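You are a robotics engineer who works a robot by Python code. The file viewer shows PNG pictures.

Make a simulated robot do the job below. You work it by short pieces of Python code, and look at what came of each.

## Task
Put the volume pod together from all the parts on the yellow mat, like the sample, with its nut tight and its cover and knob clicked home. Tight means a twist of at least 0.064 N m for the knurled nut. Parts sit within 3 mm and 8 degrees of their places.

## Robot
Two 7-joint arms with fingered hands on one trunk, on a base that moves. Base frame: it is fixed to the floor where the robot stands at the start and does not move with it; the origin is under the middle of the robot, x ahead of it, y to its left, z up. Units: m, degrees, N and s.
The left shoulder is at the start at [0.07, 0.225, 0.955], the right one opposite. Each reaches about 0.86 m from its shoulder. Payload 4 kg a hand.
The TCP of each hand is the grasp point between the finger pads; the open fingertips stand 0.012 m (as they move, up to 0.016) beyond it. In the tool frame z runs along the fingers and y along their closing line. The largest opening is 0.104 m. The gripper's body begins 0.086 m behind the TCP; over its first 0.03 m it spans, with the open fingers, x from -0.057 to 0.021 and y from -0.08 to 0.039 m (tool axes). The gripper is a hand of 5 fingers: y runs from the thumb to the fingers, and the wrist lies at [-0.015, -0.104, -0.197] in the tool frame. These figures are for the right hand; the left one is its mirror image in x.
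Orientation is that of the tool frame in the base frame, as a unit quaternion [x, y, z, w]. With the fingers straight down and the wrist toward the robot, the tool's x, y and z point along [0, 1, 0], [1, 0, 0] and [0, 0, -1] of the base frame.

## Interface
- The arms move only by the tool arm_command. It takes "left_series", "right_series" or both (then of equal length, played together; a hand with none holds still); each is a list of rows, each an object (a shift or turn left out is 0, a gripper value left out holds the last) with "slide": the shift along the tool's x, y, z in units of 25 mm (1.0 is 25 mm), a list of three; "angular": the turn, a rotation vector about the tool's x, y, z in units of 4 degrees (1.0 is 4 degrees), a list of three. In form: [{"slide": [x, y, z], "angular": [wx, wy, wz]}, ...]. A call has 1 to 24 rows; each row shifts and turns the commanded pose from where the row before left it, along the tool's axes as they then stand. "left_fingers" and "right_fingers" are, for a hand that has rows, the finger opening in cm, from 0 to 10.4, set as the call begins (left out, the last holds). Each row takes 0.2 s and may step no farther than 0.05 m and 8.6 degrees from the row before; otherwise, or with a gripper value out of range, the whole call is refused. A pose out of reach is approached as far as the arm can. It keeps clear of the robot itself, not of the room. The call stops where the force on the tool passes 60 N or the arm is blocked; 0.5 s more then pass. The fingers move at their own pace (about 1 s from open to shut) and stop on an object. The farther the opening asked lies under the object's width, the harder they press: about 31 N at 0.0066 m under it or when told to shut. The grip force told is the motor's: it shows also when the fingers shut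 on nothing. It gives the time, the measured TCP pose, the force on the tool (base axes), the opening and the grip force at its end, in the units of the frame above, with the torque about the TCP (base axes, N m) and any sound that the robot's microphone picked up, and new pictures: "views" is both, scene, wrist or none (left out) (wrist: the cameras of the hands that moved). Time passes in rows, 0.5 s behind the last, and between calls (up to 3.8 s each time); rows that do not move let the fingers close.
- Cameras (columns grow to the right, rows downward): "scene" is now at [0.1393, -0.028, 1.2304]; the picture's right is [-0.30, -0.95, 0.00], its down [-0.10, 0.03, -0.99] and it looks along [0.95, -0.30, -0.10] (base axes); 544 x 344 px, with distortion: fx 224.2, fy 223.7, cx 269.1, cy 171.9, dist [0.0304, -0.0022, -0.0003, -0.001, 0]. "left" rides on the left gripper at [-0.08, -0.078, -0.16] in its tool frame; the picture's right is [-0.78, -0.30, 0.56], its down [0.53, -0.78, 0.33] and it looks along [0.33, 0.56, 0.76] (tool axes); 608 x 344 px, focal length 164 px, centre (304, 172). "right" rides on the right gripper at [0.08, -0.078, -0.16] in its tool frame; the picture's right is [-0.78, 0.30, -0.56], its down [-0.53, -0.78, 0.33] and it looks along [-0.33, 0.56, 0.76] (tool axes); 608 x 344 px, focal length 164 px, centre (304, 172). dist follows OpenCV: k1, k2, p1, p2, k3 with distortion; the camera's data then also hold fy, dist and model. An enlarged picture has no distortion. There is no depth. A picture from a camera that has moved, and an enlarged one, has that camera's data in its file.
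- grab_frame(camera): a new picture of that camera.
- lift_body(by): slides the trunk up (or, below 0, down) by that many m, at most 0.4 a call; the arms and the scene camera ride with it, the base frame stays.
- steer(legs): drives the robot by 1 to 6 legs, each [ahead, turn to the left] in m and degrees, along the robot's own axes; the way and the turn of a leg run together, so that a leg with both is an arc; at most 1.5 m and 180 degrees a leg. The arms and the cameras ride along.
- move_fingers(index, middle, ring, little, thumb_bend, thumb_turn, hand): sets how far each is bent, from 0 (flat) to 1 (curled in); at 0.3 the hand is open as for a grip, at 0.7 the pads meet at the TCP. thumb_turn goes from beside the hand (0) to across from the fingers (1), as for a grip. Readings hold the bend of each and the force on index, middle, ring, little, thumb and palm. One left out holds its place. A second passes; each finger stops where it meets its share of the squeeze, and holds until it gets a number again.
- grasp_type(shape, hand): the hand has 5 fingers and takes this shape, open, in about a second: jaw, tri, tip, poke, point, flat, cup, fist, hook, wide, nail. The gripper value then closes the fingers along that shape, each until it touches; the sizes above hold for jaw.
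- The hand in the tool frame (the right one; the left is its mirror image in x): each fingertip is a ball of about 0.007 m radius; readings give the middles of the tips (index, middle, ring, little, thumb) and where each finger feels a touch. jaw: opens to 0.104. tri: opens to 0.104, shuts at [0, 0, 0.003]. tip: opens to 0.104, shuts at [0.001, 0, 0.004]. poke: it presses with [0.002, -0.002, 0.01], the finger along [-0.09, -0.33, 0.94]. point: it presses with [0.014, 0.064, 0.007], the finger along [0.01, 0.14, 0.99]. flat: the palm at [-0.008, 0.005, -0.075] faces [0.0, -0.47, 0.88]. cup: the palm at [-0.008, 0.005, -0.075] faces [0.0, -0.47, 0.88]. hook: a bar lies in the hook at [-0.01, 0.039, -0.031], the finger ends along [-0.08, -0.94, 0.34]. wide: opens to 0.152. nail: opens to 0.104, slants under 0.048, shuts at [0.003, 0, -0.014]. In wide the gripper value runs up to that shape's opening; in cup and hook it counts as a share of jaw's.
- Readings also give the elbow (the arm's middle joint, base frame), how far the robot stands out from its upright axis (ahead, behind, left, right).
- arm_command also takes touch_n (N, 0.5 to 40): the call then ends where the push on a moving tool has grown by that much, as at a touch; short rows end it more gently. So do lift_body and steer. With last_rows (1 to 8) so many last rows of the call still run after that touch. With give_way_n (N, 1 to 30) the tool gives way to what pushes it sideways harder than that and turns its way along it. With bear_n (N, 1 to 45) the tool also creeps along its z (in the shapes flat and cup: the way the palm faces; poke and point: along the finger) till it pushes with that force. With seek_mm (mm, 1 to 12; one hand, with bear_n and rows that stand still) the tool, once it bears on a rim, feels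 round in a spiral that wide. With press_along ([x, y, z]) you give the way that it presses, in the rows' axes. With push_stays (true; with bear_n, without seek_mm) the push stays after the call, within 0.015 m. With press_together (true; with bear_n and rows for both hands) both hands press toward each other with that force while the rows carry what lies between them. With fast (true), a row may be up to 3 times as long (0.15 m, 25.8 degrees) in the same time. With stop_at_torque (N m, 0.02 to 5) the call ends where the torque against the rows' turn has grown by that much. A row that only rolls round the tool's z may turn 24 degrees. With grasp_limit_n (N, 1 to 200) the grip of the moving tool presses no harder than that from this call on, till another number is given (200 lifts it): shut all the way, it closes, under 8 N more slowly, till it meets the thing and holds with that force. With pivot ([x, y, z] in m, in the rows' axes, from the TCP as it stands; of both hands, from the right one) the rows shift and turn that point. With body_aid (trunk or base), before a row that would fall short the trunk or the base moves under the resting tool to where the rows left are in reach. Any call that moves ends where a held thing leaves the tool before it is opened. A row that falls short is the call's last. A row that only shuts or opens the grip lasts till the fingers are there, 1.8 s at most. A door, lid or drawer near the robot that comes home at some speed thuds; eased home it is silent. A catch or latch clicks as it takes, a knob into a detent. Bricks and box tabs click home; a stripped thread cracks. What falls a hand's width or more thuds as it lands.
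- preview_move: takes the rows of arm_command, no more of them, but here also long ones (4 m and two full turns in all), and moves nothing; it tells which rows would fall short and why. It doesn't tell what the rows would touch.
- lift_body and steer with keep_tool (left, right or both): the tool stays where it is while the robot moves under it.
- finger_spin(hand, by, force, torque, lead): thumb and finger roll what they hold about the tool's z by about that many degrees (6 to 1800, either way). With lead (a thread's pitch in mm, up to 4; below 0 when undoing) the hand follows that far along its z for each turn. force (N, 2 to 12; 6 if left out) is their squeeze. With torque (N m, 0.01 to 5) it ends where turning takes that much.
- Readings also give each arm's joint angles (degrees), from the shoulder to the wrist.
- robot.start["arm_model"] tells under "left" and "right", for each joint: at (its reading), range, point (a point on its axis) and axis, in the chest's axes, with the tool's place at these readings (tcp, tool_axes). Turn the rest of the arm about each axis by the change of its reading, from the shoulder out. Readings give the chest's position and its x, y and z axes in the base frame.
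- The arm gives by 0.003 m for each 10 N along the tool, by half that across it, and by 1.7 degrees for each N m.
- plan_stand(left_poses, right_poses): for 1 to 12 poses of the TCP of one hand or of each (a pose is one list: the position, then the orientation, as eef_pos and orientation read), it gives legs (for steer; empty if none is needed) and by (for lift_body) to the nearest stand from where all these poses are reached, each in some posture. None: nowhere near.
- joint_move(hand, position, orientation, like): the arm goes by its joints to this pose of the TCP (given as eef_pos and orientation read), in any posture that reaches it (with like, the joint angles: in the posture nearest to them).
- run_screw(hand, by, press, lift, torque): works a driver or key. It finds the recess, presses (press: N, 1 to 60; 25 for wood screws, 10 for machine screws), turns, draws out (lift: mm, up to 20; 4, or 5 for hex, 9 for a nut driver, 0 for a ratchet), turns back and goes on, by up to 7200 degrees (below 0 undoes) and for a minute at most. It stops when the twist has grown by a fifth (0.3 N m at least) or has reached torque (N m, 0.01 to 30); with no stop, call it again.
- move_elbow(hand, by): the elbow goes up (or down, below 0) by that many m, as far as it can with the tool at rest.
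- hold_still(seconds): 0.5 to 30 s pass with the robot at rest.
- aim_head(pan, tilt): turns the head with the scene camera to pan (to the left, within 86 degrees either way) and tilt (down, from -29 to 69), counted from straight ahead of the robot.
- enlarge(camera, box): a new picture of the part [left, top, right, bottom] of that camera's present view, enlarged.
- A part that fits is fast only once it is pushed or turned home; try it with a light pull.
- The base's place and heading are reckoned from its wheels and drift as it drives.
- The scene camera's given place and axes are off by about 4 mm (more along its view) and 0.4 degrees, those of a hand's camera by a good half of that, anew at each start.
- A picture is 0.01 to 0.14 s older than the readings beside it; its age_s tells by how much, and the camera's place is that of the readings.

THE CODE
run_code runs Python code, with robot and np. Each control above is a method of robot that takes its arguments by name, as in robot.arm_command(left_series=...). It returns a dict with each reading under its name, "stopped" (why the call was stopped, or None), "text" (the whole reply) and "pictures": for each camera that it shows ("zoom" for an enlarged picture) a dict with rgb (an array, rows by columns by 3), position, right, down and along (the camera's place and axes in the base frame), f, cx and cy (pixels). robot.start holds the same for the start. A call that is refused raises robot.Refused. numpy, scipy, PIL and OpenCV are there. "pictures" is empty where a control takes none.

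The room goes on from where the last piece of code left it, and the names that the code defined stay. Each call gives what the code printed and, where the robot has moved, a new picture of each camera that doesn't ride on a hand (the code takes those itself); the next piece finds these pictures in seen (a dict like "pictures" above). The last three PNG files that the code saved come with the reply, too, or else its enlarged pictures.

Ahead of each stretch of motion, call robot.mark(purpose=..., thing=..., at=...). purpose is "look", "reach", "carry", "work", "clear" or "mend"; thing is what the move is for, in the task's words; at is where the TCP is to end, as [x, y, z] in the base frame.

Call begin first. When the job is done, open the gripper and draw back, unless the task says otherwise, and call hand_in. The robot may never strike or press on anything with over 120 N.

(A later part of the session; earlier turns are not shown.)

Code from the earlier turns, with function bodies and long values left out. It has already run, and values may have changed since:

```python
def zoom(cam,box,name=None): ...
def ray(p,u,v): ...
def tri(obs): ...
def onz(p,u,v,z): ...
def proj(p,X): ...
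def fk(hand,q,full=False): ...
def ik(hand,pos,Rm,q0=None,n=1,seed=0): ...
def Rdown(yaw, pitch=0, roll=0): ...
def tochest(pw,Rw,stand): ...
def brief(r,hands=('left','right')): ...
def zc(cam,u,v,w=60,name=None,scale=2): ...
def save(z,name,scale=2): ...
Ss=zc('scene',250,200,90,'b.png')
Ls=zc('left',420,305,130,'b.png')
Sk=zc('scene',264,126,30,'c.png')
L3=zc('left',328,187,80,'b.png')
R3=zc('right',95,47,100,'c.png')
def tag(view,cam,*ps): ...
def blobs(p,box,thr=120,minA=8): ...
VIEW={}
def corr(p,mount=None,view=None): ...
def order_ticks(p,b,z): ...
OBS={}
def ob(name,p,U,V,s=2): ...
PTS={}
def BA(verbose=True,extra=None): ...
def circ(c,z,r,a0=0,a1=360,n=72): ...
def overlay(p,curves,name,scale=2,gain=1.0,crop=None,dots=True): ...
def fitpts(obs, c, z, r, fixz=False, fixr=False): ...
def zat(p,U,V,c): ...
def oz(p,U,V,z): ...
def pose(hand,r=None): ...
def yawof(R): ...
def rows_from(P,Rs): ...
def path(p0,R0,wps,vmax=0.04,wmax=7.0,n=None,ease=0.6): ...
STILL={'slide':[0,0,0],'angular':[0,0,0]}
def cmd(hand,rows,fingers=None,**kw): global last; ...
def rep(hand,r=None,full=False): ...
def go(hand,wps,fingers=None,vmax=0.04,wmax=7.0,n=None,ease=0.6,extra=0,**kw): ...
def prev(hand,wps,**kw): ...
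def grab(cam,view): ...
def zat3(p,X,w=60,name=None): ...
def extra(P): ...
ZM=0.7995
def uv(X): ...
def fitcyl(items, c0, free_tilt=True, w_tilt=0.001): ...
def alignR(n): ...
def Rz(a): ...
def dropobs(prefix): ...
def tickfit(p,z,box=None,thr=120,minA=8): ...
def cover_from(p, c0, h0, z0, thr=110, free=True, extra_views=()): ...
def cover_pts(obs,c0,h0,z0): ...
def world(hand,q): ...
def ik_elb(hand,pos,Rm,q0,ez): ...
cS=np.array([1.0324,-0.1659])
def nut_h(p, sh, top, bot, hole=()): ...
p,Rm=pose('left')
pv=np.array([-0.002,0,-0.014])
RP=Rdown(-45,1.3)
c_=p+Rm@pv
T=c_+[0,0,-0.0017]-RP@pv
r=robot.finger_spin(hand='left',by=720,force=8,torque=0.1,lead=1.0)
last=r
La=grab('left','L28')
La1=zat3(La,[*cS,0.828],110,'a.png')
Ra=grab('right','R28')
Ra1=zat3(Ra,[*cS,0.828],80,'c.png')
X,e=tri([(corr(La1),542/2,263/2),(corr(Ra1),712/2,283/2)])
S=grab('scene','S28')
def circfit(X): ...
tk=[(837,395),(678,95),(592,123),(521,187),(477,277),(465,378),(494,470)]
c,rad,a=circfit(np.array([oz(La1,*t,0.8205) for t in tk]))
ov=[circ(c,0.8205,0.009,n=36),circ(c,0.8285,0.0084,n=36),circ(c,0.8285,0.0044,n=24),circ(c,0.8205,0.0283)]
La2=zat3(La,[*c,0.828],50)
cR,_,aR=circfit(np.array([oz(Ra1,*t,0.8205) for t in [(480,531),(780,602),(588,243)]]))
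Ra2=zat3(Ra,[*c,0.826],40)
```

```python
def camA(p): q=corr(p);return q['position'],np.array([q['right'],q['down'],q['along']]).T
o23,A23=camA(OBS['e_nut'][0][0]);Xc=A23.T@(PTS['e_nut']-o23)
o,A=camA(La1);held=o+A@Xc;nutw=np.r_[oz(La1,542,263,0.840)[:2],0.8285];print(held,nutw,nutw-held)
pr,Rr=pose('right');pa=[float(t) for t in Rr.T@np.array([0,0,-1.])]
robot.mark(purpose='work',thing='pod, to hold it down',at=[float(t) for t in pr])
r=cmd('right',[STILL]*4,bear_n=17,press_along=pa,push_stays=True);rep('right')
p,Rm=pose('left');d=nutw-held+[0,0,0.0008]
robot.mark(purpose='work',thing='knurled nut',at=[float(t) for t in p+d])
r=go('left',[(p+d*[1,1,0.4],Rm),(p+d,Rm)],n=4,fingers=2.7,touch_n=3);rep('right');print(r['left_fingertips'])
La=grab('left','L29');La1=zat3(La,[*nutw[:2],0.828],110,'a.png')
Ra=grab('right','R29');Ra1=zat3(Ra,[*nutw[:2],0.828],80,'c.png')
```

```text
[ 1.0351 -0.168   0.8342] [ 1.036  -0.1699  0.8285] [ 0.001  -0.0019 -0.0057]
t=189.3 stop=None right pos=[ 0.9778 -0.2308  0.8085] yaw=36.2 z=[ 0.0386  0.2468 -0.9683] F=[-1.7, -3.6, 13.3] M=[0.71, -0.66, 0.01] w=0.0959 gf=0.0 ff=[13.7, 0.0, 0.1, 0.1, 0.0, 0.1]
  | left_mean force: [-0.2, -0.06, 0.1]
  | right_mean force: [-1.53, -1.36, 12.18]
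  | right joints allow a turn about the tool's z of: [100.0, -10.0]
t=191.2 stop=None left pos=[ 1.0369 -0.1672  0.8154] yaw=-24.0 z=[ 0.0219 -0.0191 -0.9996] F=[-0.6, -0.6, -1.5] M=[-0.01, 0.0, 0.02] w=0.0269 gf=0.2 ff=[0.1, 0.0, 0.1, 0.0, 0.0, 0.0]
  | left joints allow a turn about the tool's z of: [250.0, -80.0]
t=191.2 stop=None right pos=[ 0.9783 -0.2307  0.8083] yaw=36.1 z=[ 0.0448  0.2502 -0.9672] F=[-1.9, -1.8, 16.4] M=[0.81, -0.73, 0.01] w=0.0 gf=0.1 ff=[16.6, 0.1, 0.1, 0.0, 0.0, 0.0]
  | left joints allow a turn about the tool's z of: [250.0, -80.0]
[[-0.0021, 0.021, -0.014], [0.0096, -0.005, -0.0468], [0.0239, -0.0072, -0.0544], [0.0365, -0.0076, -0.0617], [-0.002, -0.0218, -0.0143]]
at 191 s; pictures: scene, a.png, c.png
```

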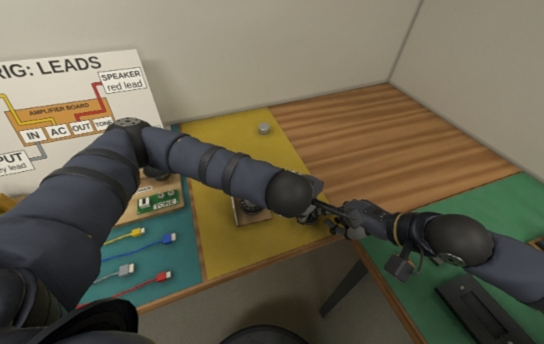

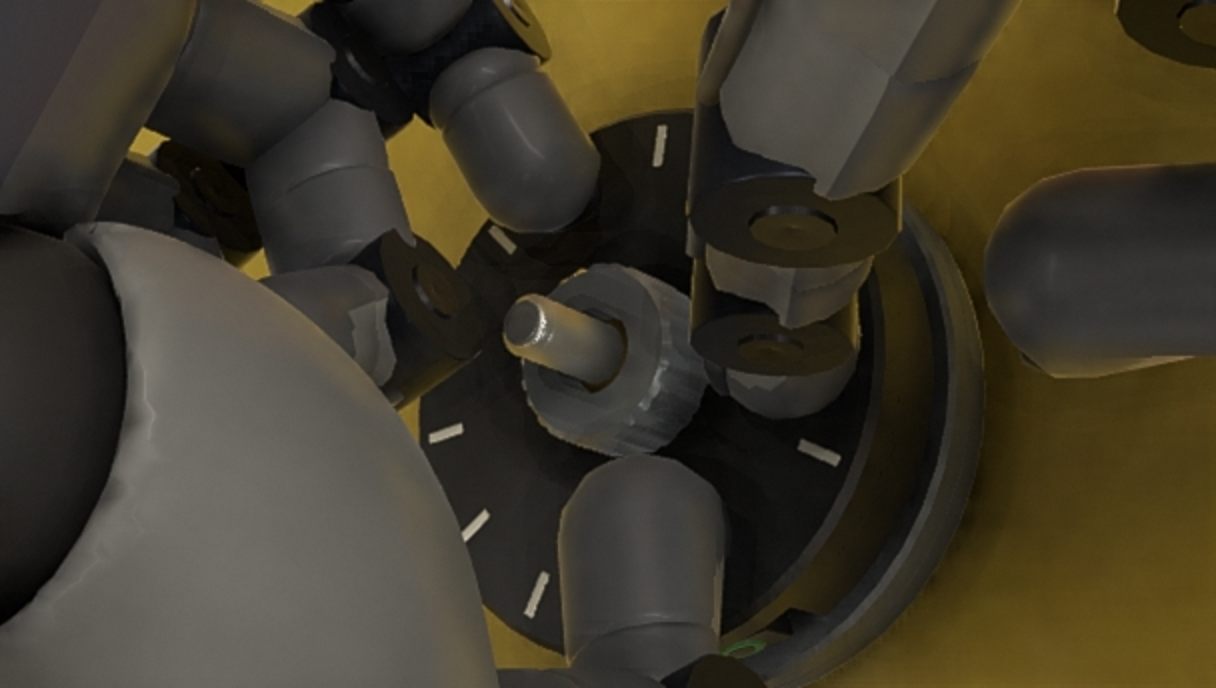

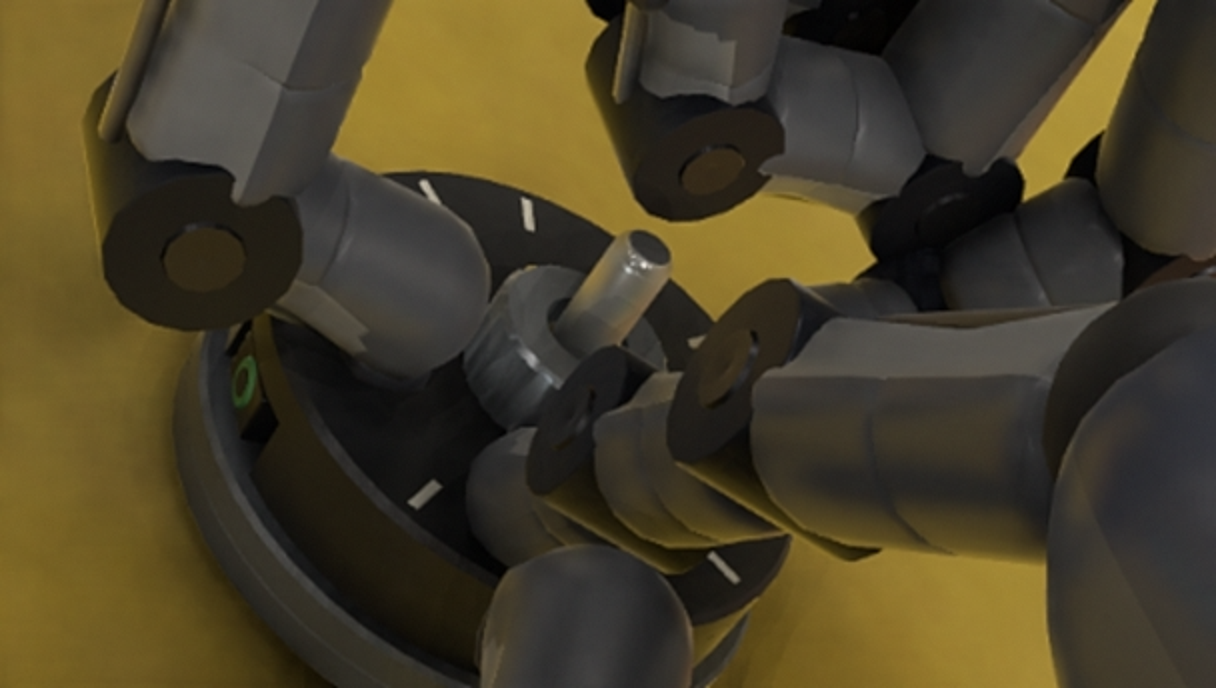

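```python
o,A=camA(La1);held=o+A@Xc;nutw=np.r_[oz(La1,524,321,0.840)[:2],0.8285];d=nutw-held;print(d)
p,Rm=pose('left');d[2]=min(0,d[2]+0.0006)
rows,_,_=path(p,Rm,[(p+d,Rm)],n=1)
r=cmd('left',rows+[STILL]*4,fingers=0,grasp_limit_n=12);rep('left');rep('right');print(r['left_fingertips'],r.get('left_touch'))
La=grab('left','L30');La1=zat3(La,[*nutw[:2],0.828],110,'a.png')
Ra=grab('right','R30');Ra1=zat3(Ra,[*nutw[:2],0.828],80,'c.png')
```

```text
[ 0.0004  0.0004 -0.0018]
t=192.8 stop=None left pos=[ 1.038  -0.1673  0.8143] yaw=-24.0 z=[ 0.0219 -0.0191 -0.9996] F=[0.2, 1.0, 0.2] M=[0.0, 0.03, 0.03] w=0.0108 gf=11.7 ff=[11.6, 0.1, 0.0, 0.0, 11.3, 0.1]
  | left_mean force: [0.45, 0.17, 0.64]
  | right_mean force: [-0.49, -0.05, 17.11]
  | left joints allow a turn about the tool's z of: [250.0, -80.0]
t=192.8 stop=None right pos=[ 0.9781 -0.2306  0.8087] yaw=36.4 z=[ 0.0451  0.252  -0.9667] F=[0.2, 0.0, 16.1] M=[0.83, -0.82, 0.02] w=0.0 gf=0.1 ff=[17.3, 0.1, 0.0, 0.0, 0.0, 0.1]
  | left_mean force: [0.45, 0.17, 0.64]
  | right_mean force: [-0.49, -0.05, 17.11]
  | left joints allow a turn about the tool's z of: [250.0, -80.0]
[[-0.0034, 0.0115, -0.0128], [0.0094, -0.0041, -0.0535], [0.0251, -0.0067, -0.0612], [0.0366, -0.0066, -0.0666], [-0.003, -0.0149, -0.0148]] [[-0.0011, 0.0069, -0.0089], None, None, None, [-0.0024, -0.0091, -0.0111]]
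at 194 s; pictures: scene, a.png, c.png
```

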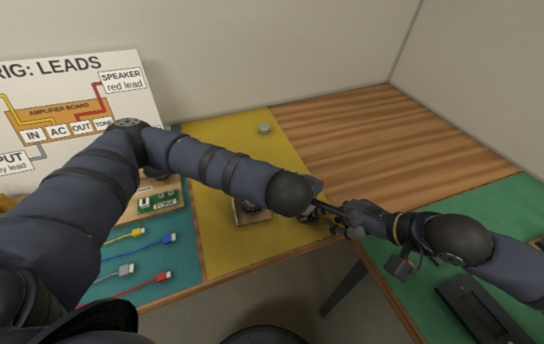

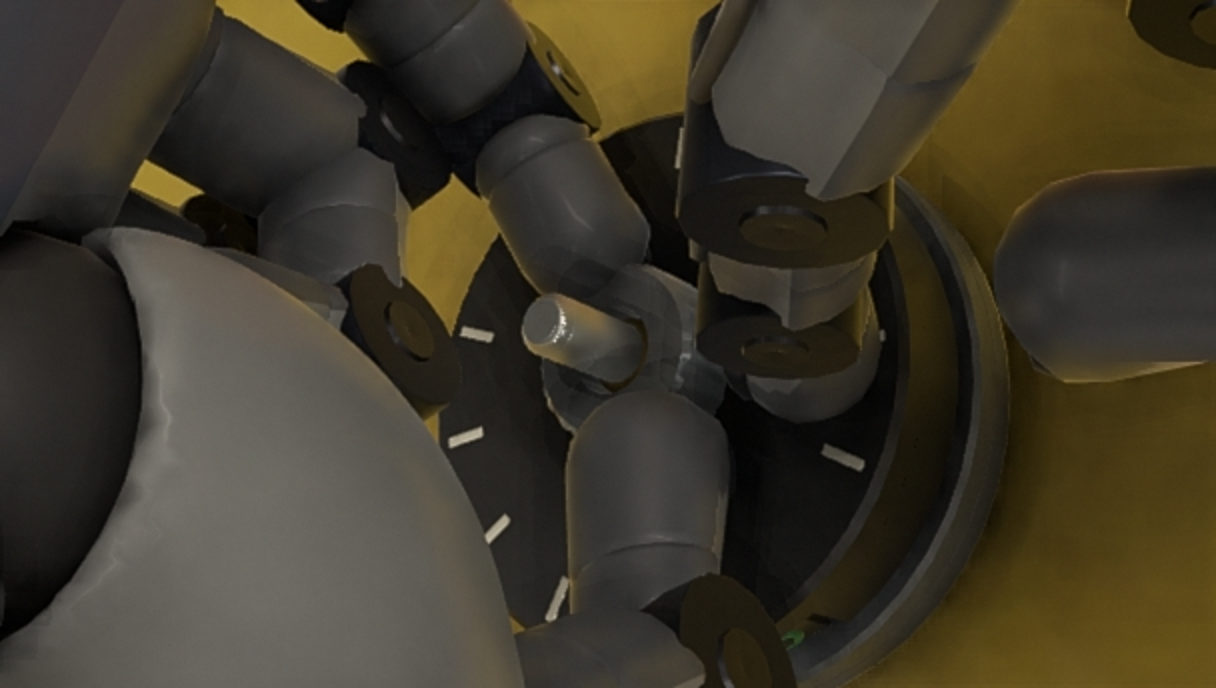

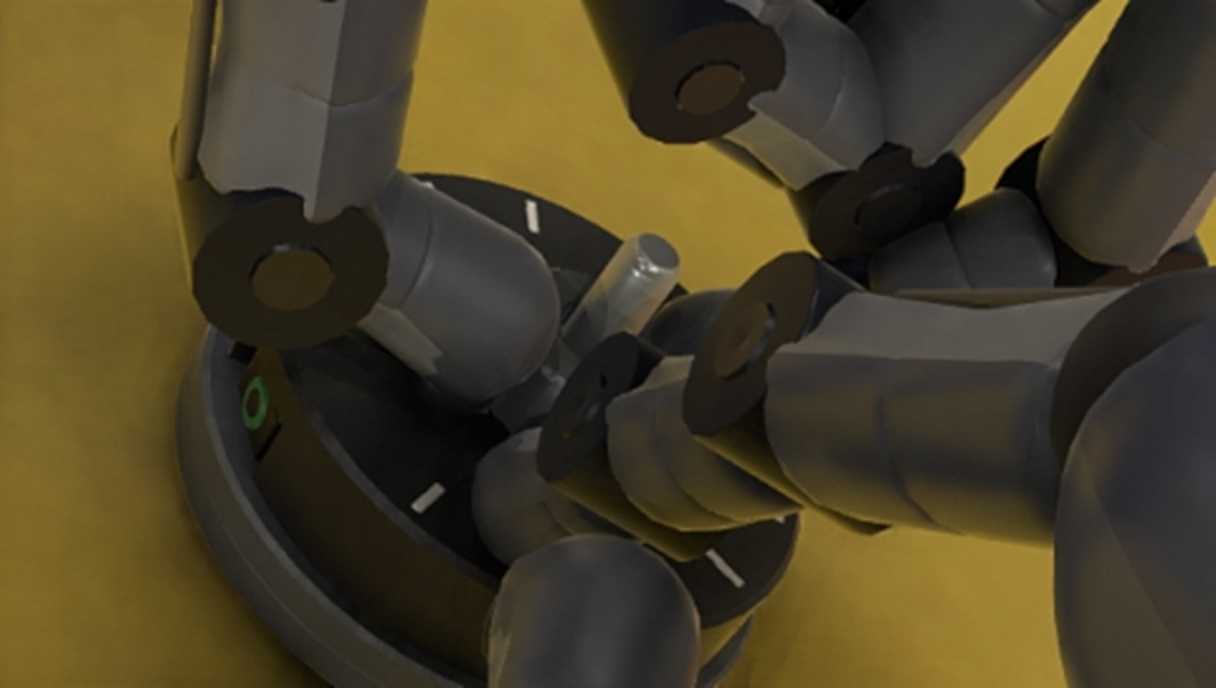

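```python
p,Rm=pose('left');ax=Rm.T@np.array([0,0,-1.]);pv=[-0.0016,-0.001,-0.012]
rows=[{'slide':[0,0,0],'angular':[float(t) for t in ax*1.5/4]}]*20
r=cmd('left',rows,pivot=pv,stop_at_torque=0.1);rep('left');rep('right');print(r['left_fingertips'],r.get('left_touch'))
def twist(r):
    p,Rm=pose('left',r);F=np.array(r.get('left_mean force',r['left_force']));M=np.array(r['left_moment']);return (M-np.cross(Rm@np.array(pv),F))[2]
print(twist(r))
La=grab('left','L31');La1=zat3(La,[*nutw[:2],0.828],110,'a.png')
Ra=grab('right','R31');Ra1=zat3(Ra,[*nutw[:2],0.828],80,'c.png')
```

```text
t=197.5 stop=stopped in row 13 (left hand): the torque grew by the amount asked; the commanded pose is now the measured one left pos=[ 1.0381 -0.1677  0.8143] yaw=-41.4 z=[ 0.0205 -0.0259 -0.9995] F=[0.9, -0.2, 0.7] M=[0.0, 0.0, 0.06] w=0.0105 gf=12.4 ff=[12.5, 0.0, 0.0, 0.0, 11.8, 0.1]
  | left joints allow a turn about the tool's z of: [230.0, -100.0]
  | stopped in row 13 (left hand): the torque grew by the amount asked; the commanded pose is now the measured one
t=197.5 stop=stopped in row 13 (left hand): the torque grew by the amount asked; the commanded pose is now the measured one right pos=[ 0.9784 -0.23    0.8093] yaw=36.3 z=[ 0.0452  0.2522 -0.9666] F=[0.1, 0.5, 18.6] M=[0.88, -0.8, -0.02] w=0.0961 gf=0.0 ff=[18.0, 0.0, 0.0, 0.1, 0.0, 0.0]
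  | left joints allow a turn about the tool's z of: [230.0, -100.0]
  | stopped in row 13 (left hand): the torque grew by the amount asked; the commanded pose is now the measured one
[[-0.0034, 0.0115, -0.0128], [0.0086, -0.0025, -0.0577], [0.0246, -0.005, -0.0645], [0.0365, -0.0054, -0.0702], [-0.0042, -0.0149, -0.0156]] [[-0.0027, 0.0074, -0.011], None, None, None, [-0.0019, -0.0091, -0.01]]
0.05938455751796091
at 197 s; pictures: scene, a.png, c.png
```

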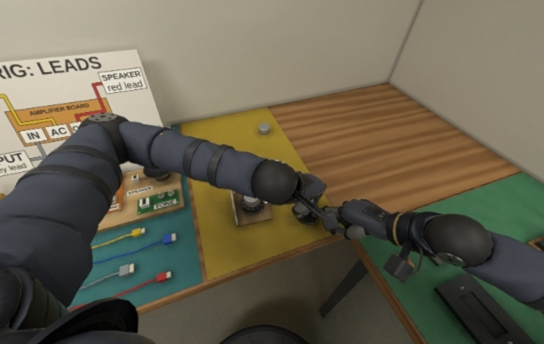

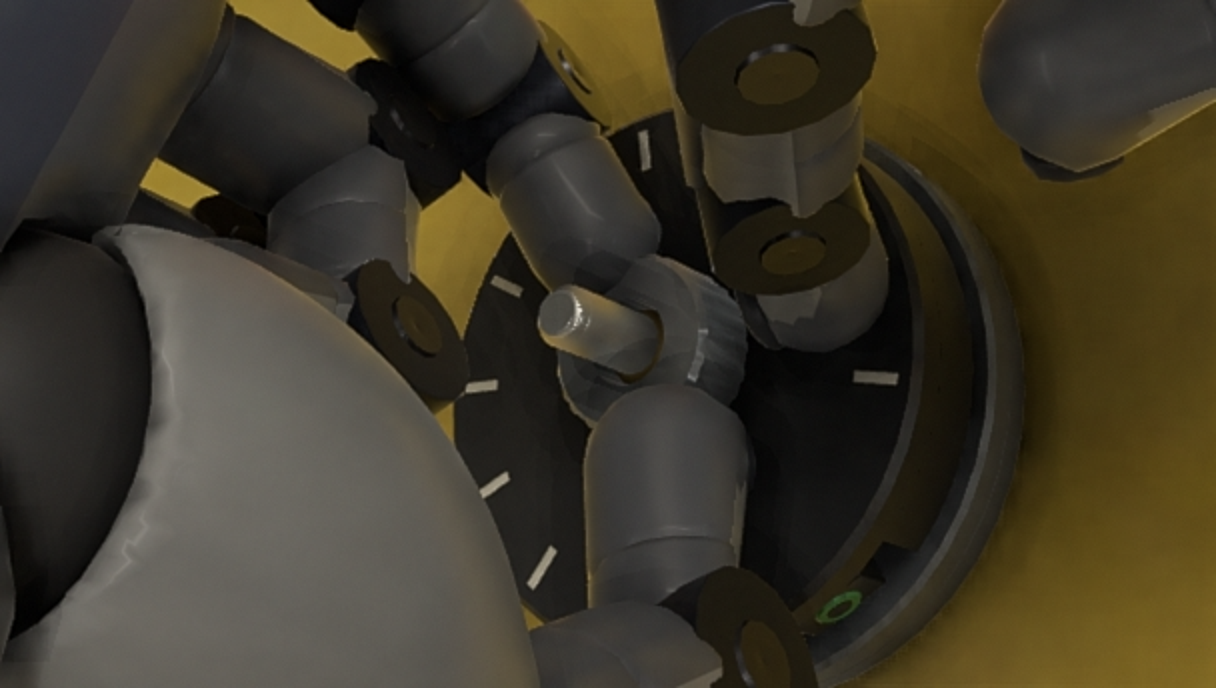

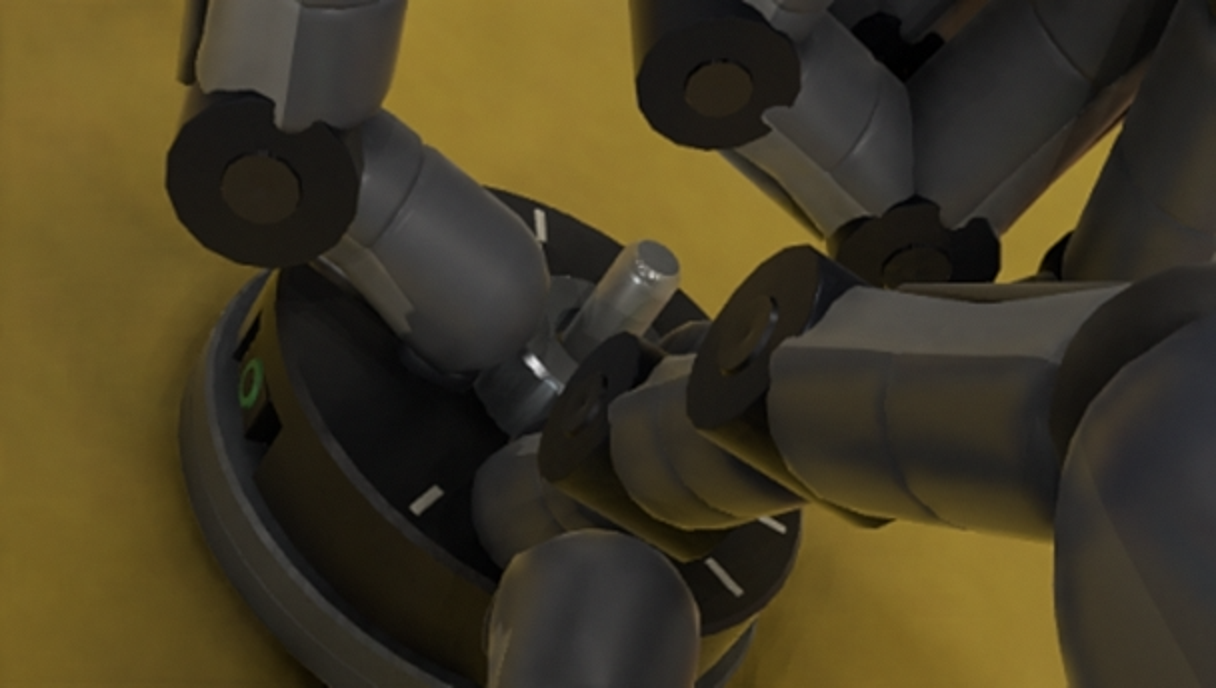

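```python
def meas(n=8):
    global last
    out=[]
    for i in range(n):
        last=robot.hold_still(seconds=0.5);out.append(twist(last))
    print(np.round(out,3),'mean',np.mean(out),'sd',np.std(out)/np.sqrt(n-1),last['left_mean force'],last['right_mean force'],last['time']);return np.mean(out)
meas(8)
```

```text
[0.1   0.089 0.138 0.161 0.151 0.109 0.056 0.056] mean 0.10754704412458202 sd 0.014205898853499448 [3.83, -1.5, 0.52] [-0.12, 0.61, 18.12] 202.0
at 202 s; pictures: scene
```

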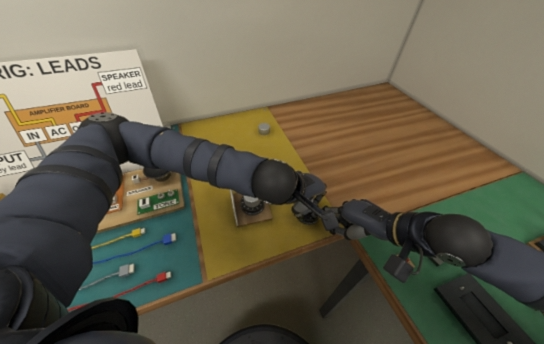

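```python
rep('left');rep('right');print(last['left_fingertips'],last.get('left_touch'))
La=grab('left','L32');La1=zat3(La,[*nutw[:2],0.828],110,'a.png')
Ra=grab('right','R32');Ra1=zat3(Ra,[*nutw[:2],0.828],80,'c.png')
```

```text
t=202.0 stop=None left pos=[ 1.0401 -0.1677  0.8144] yaw=-41.5 z=[ 0.016  -0.0257 -0.9995] F=[4.1, -2.0, 1.1] M=[0.01, 0.03, 0.06] w=0.0108 gf=11.7 ff=[13.5, 0.0, 0.0, 0.0, 9.6, 0.1]
  | left_mean force: [3.83, -1.5, 0.52]
  | right_mean force: [-0.12, 0.61, 18.12]
t=202.0 stop=None right pos=[ 0.9785 -0.2301  0.8089] yaw=36.3 z=[ 0.0452  0.2522 -0.9666] F=[-0.3, 0.4, 17.0] M=[0.85, -0.8, 0.03] w=0.0 gf=0.0 ff=[17.9, 0.0, 0.1, 0.0, 0.0, 0.1]
  | left_mean force: [3.83, -1.5, 0.52]
  | right_mean force: [-0.12, 0.61, 18.12]
[[-0.0056, 0.0115, -0.0132], [0.0086, -0.0025, -0.0577], [0.0246, -0.005, -0.0645], [0.0365, -0.0054, -0.0702], [-0.0015, -0.0149, -0.0147]] [[-0.0074, 0.0075, -0.0104], None, None, None, [-0.0006, -0.0094, -0.0114]]
at 205 s; pictures: a.png, c.png
```

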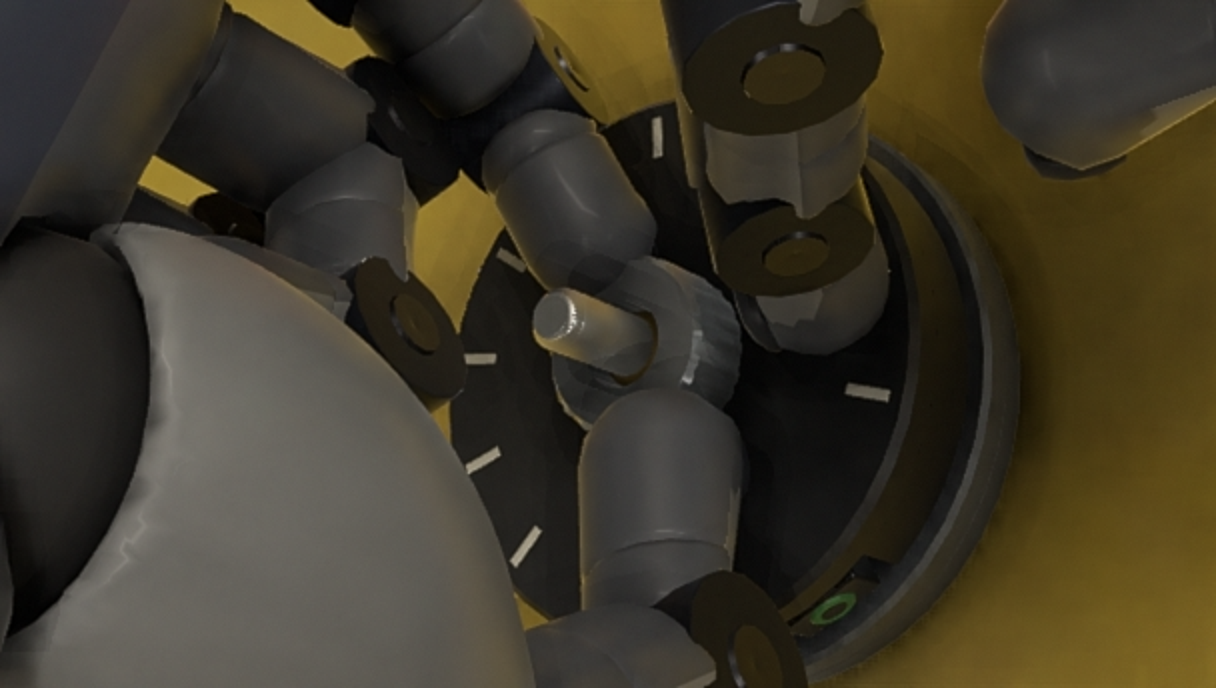

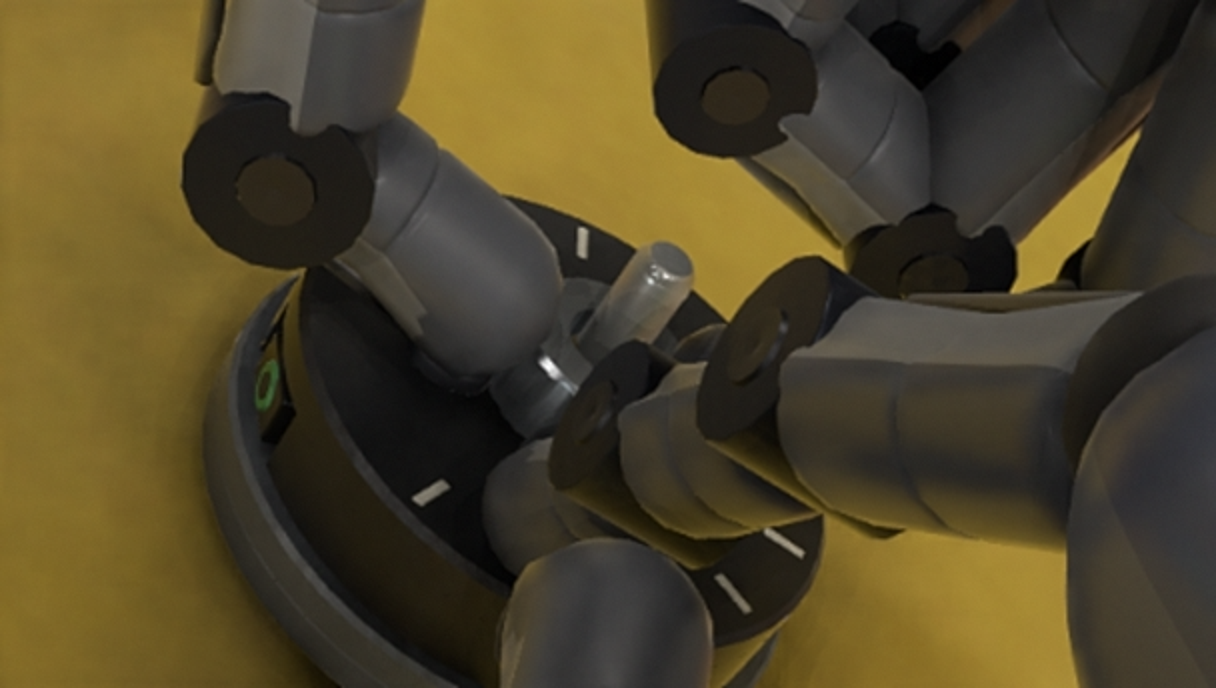

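```python
p,Rm=pose('left');pr,Rr=pose('right')
robot.mark(purpose='clear',thing='knurled nut',at=[float(p[0]),float(p[1]),0.855])
rowsL,_,_=path(p,Rm,[(p+[0,0,0.02],Rm),(p+[0.004,0.002,0.045],Rm)],n=6)
rowsR,_,_=path(pr,Rr,[(pr+[0,0,0.02],Rr),(pr+[-0.022,-0.028,0.04],Rr)],n=6)
r=robot.arm_command(left_series=[STILL]*2+rowsL,right_series=[STILL]*2+rowsR,left_fingers=3.4);last=r;rep('left');rep('right')
La=grab('left','L33');La1=zat3(La,[*nutw[:2],0.822],100,'a.png')
Ra=grab('right','R33');Ra1=zat3(Ra,[*nutw[:2],0.822],70,'c.png')
S=grab('scene','S33');Sa=zat3(S,[*nutw[:2],0.82],50,'b.png')
```

```text
t=208.1 stop=None left pos=[ 1.0416 -0.1665  0.859 ] yaw=-41.6 z=[ 0.0151 -0.0239 -0.9996] F=[0.5, 0.1, -0.4] M=[0.0, 0.01, 0.0] w=0.0339 gf=0.2 ff=[0.0, 0.0, 0.0, 0.0, 0.1, 0.0]
  | left joints allow a turn about the tool's z of: [230.0, -100.0]
  | right joints allow a turn about the tool's z of: [20.0, -10.0]
t=208.1 stop=None right pos=[ 0.9558 -0.2583  0.8414] yaw=36.1 z=[ 0.0081  0.2204 -0.9754] F=[0.4, 0.1, 0.6] M=[0.01, 0.02, -0.01] w=0.096 gf=0.1 ff=[0.1, 0.0, 0.0, 0.0, 0.0, 0.1]
  | left joints allow a turn about the tool's z of: [230.0, -100.0]
  | right joints allow a turn about the tool's z of: [20.0, -10.0]
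at 208 s; pictures: scene, a.png, c.png, b.png
```

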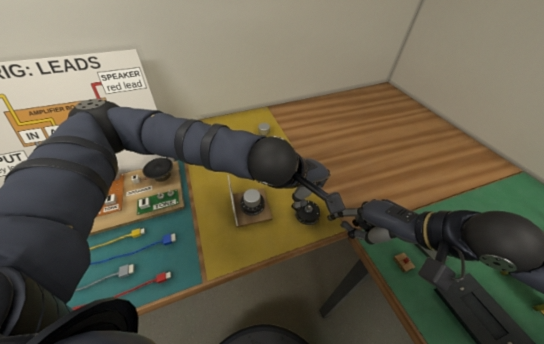

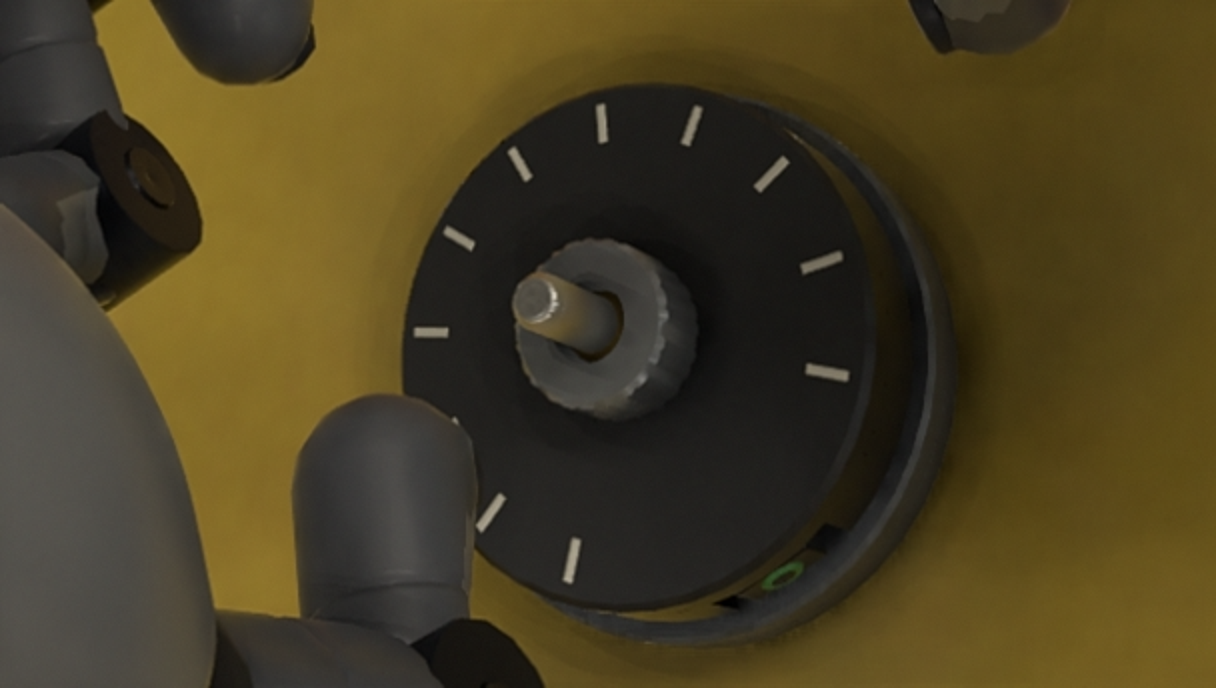

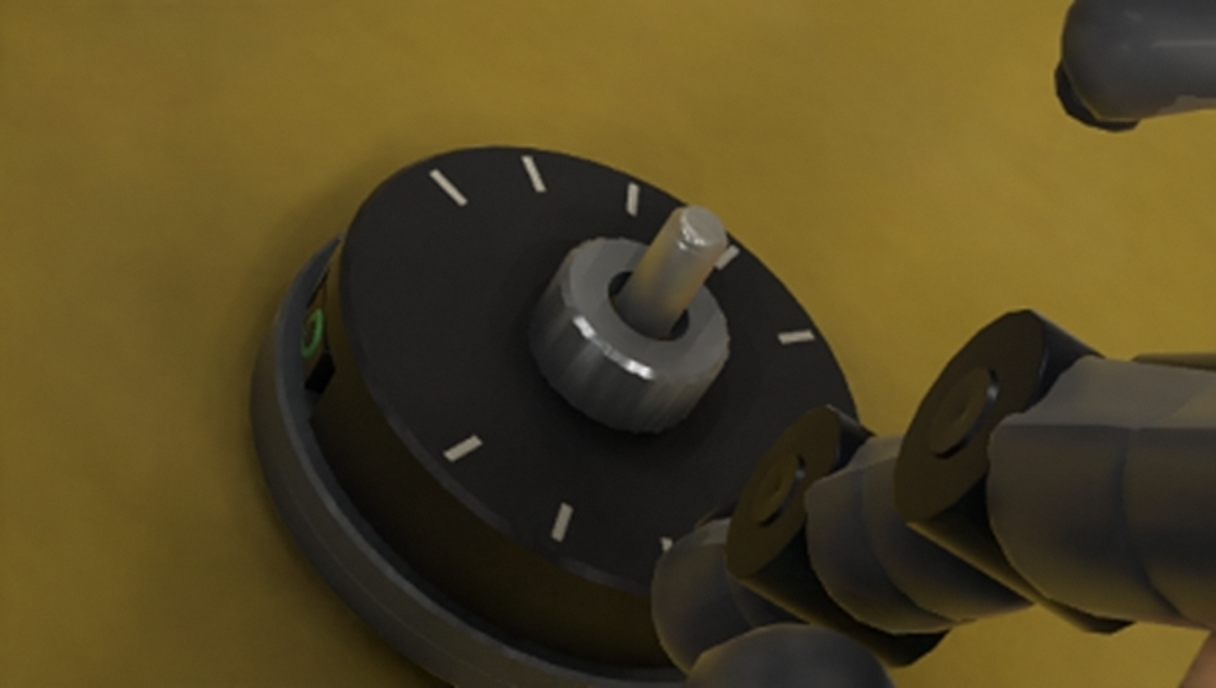

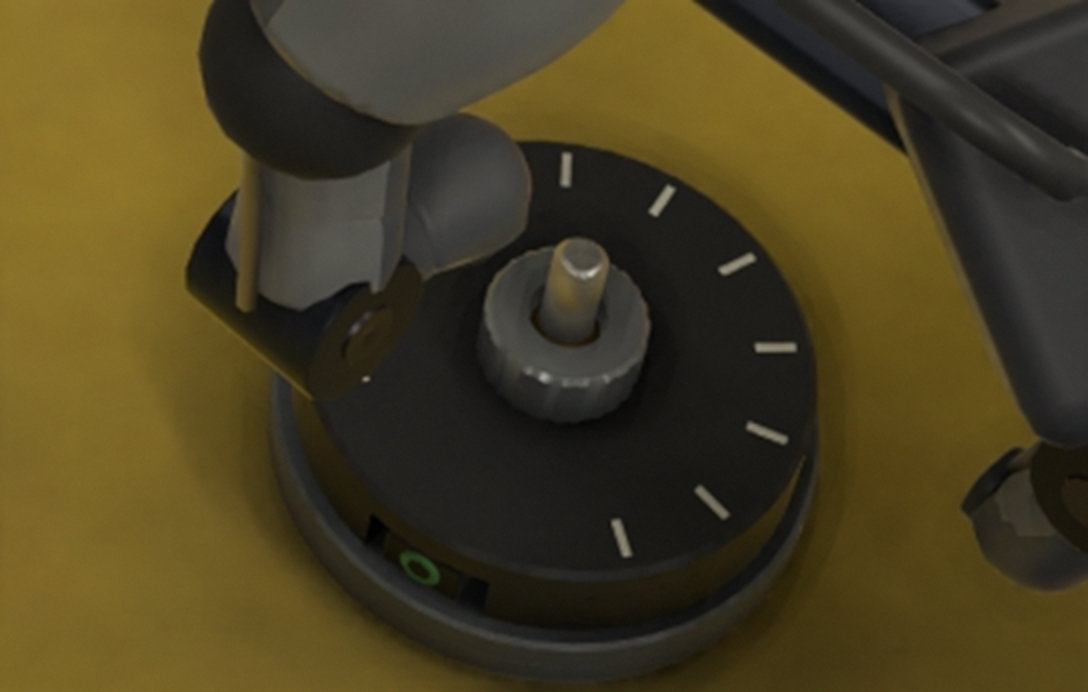

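```python
tL_={0:(827,373),1:(821,263),2:(772,174),3:(692,126),4:(602,123),5:(520,164),6:(459,238),7:(431,332),9:(491,513),10:(572,560)}
tR_={0:(462,448),1:(562,522),6:(796,337),8:(632,199),9:(533,174),10:(448,187)}
tS_={0:(622,538),1:(712,503),2:(767,433),3:(776,348),4:(737,264),5:(662,201),6:(566,169)}
for i in (0,1,6):
    ob(f'g{i}',La1,*tL_[i]);ob(f'g{i}',Ra1,*tR_[i]);ob(f'g{i}',Sa,*tS_[i])
for i in (9,10): ob(f'g{i}',La1,*tL_[i]);ob(f'g{i}',Ra1,*tR_[i])
ob('g3',La1,*tL_[3]);ob('g3',Sa,*tS_[3])
ob('g_sh',La1,533,297);ob('g_sh',Ra1,704,225);ob('g_sh',Sa,581,256)
ob('g_jk',La1,782,576);ob('g_jk',Ra1,314,332);ob('g_jk',Sa,420,568)
BA(False,extra);print({k:PTS[k] for k in PTS if k.startswith('g') and k!='green'},{k:np.round(VIEW[k][:3]*1000,2) for k in ('L33','R33','S33')})
fC=cover_pts([(La1,i,*t) for i,t in tL_.items()]+[(Ra1,i,*t) for i,t in tR_.items()]+[(Sa,i,*t) for i,t in tS_.items()],nutw[:2],148,0.82);print(fC)
d=PTS['g_jk']-PTS['g_sh'];print('jack',np.degrees(np.arctan2(d[1],d[0]))%360)
items=[(La1,*t,0.008,0.0044) for t in ((623,320),(592,361),(608,352))]+[(Ra1,*t,0.008,0.0044) for t in ((609,292),(630,325),(665,339),(689,320))]+[(Sa,*t,0.008,0.0044) for t in ((531,318),(565,347),(600,320))]
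items+=[(La1,*t,0,0.0089) for t in ((697,330),(680,385),(620,420),(680,280))]+[(Ra1,*t,0,0.0089) for t in ((528,330),(560,395),(640,433),(685,415))]+[(Sa,*t,0,0.0089) for t in ((479,345),(510,403),(570,423),(630,395))]
x,e=fitcyl(items,[*nutw[:2],0.821]);print(x,e)
Sz=zat3(S,PTS['g_jk'],18);save(dict(rgb=np.clip(Sz['rgb']*3.0,0,255).astype(np.uint8)),'a.png')
Lz=zat3(La,PTS['g_jk'],36);save(dict(rgb=np.clip(Lz['rgb']*3.0,0,255).astype(np.uint8)),'b.png')
```

```text
{'g0': array([ 1.0132, -0.175 ,  0.8206]), 'g1': array([ 1.0182, -0.1853,  0.8206]), 'g6': array([ 1.0612, -0.1725,  0.8208]), 'g9': array([ 1.0431, -0.1466,  0.8208]), 'g10': array([ 1.0318, -0.1464,  0.8208]), 'g3': array([ 1.0374, -0.194 ,  0.8221]), 'g_sh': array([ 1.0367, -0.1699,  0.8401]), 'g_jk': array([ 1.0133, -0.1542,  0.8128])} {'L33': array([-0.04, -0.02, -0.07]), 'R33': array([-0.16,  0.11,  0.02]), 'S33': array([ 0.02, -0.15,  0.05])}
{'c': array([ 1.037 , -0.17  ,  0.8206]), 'h': np.float64(146.98911076999917), 'n': array([0.0029, 0.0008, 1.    ]), 'rms': 0.07628430989537464}
jack 146.05505253778296
[ 1.0364 -0.17    0.8204  0.0502  0.0292] [ 0.15 -0.18 -0.08 -0.15 -0.13 -0.25  0.11 -0.38  0.13 -0.68  0.02 -0.05
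  0.06 -0.02  0.05  0.3   0.12  0.02  0.04 -0.05  0.14  0.13]
at 208 s; pictures: a.png, b.png
```

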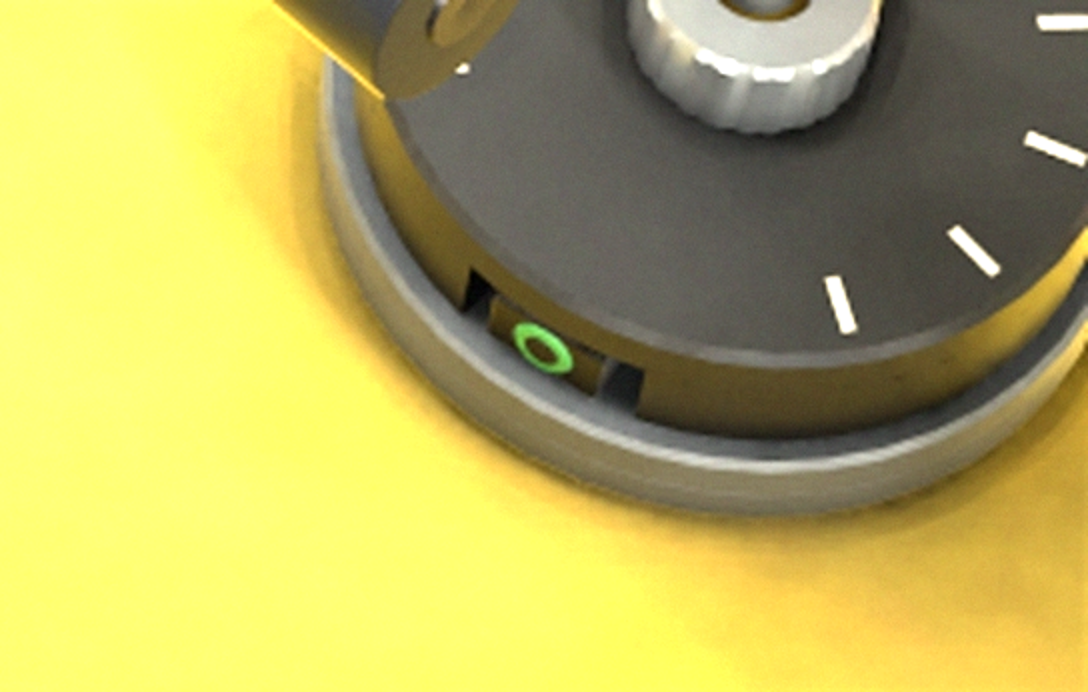

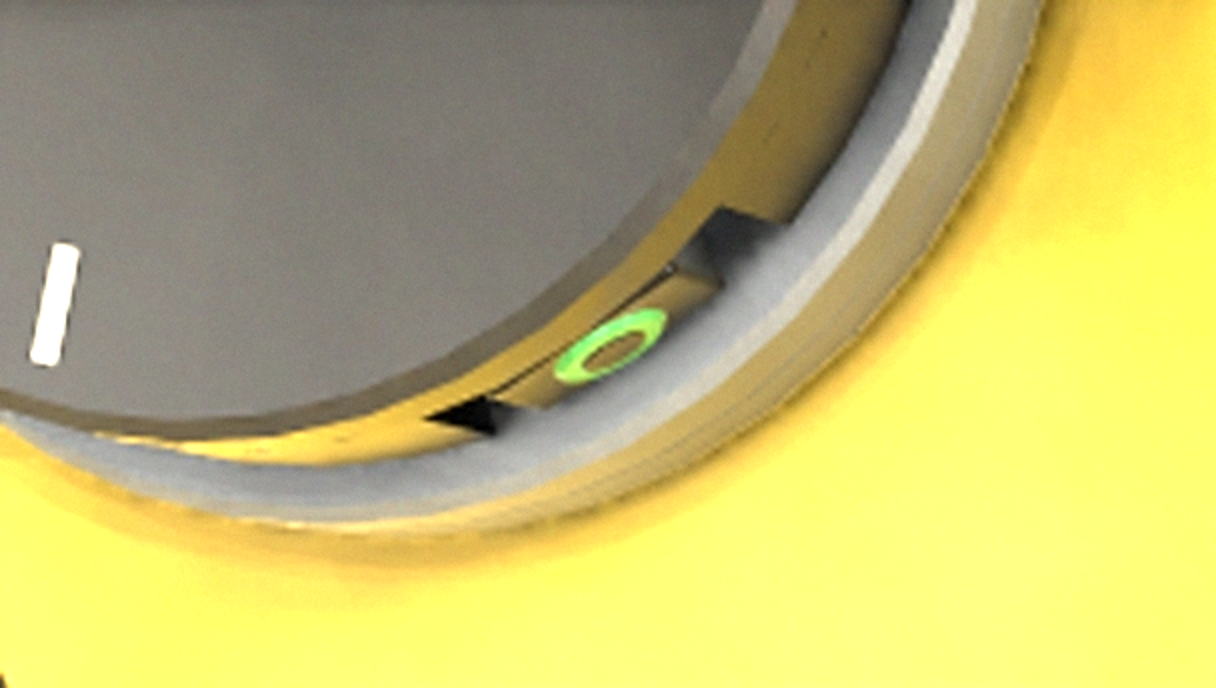

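```python
cS=(PTS['g_sh'][:2]+fC['c'][:2])/2;print(cS)
xk,e=fitpts([(Sk,352,298),(Sk,540,173),(Sk,733,290),(Sk,540,408),(L3,625,518),(L3,718,421),(L3,797,510),(L3,705,603),(R3,280,378),(R3,385,326),(R3,598,445),(R3,500,496)],(1.37,-0.04),0.825,0.02);print(xk)
xs,e=fitpts([(Ss,460,275),(Ss,565,185),(Ss,664,262),(Ss,560,350),(Ls,480,390),(Ls,555,309),(Ls,715,470),(Ls,645,555)],(1.05,-0.03),0.855,0.02);print('sample knob over its cover',xs[2]-PTS['st0'][2],'loose knob height',xk[2]-PTS['matBR'][2])
print('knob now',onz(corr(S),*proj(corr(S),xk[:3]),xk[2]))
cK=xk[:2];RK=Rdown(-38)
robot.mark(purpose='reach',thing='knob',at=[float(cK[0]),float(cK[1]),0.816])
r=go('left',[([1.19,-0.115,0.885],Rdown(-40)),([*cK,0.852],RK)],vmax=0.042,fingers=5.0)
last=robot.grasp_type(shape='tri',hand='left');print(last['left_fingertips']);rep('left')
La=grab('left','L34');La1=zat3(La,[*cK,0.815],110,'a.png')
S=grab('scene','S34');Sa=zat3(S,[*cS,0.82],50,'b.png')
```

```text
[ 1.0369 -0.17  ]
[ 1.3633 -0.0429  0.8204  0.02  ]
sample knob over its cover 0.02173670561700969 loose knob height 0.02121722680790905
knob now [ 1.3633 -0.0429  0.8204]
t=210.6 stop=None left pos=[ 1.3628 -0.0424  0.8537] yaw=-37.9 z=[ 0.0018  0.0009 -1.    ] F=[1.1, -0.9, -0.3] M=[0.0, 0.01, 0.01] w=0.0496 gf=0.1 ff=[0.0, 0.0, 0.0, 0.0, 0.0, 0.0]
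  | left joints allow a turn about the tool's z of: [50.0, -110.0]
[[-0.008, 0.0569, 0.0028], [0.0097, 0.0534, 0.003], [0.0239, -0.0063, -0.0549], [0.0359, -0.0093, -0.0622], [-0.0004, -0.0579, 0.0015]]
t=211.5 stop=None left pos=[ 1.3625 -0.0422  0.8535] yaw=-37.9 z=[ 0.0018  0.0009 -1.    ] F=[-0.3, -0.1, 0.2] M=[0.03, 0.02, 0.02] w=0.0985 gf=0.1 ff=[0.0, 0.0, 0.0, 0.1, 0.1, 0.0]
at 211 s; pictures: scene, a.png, b.png
```

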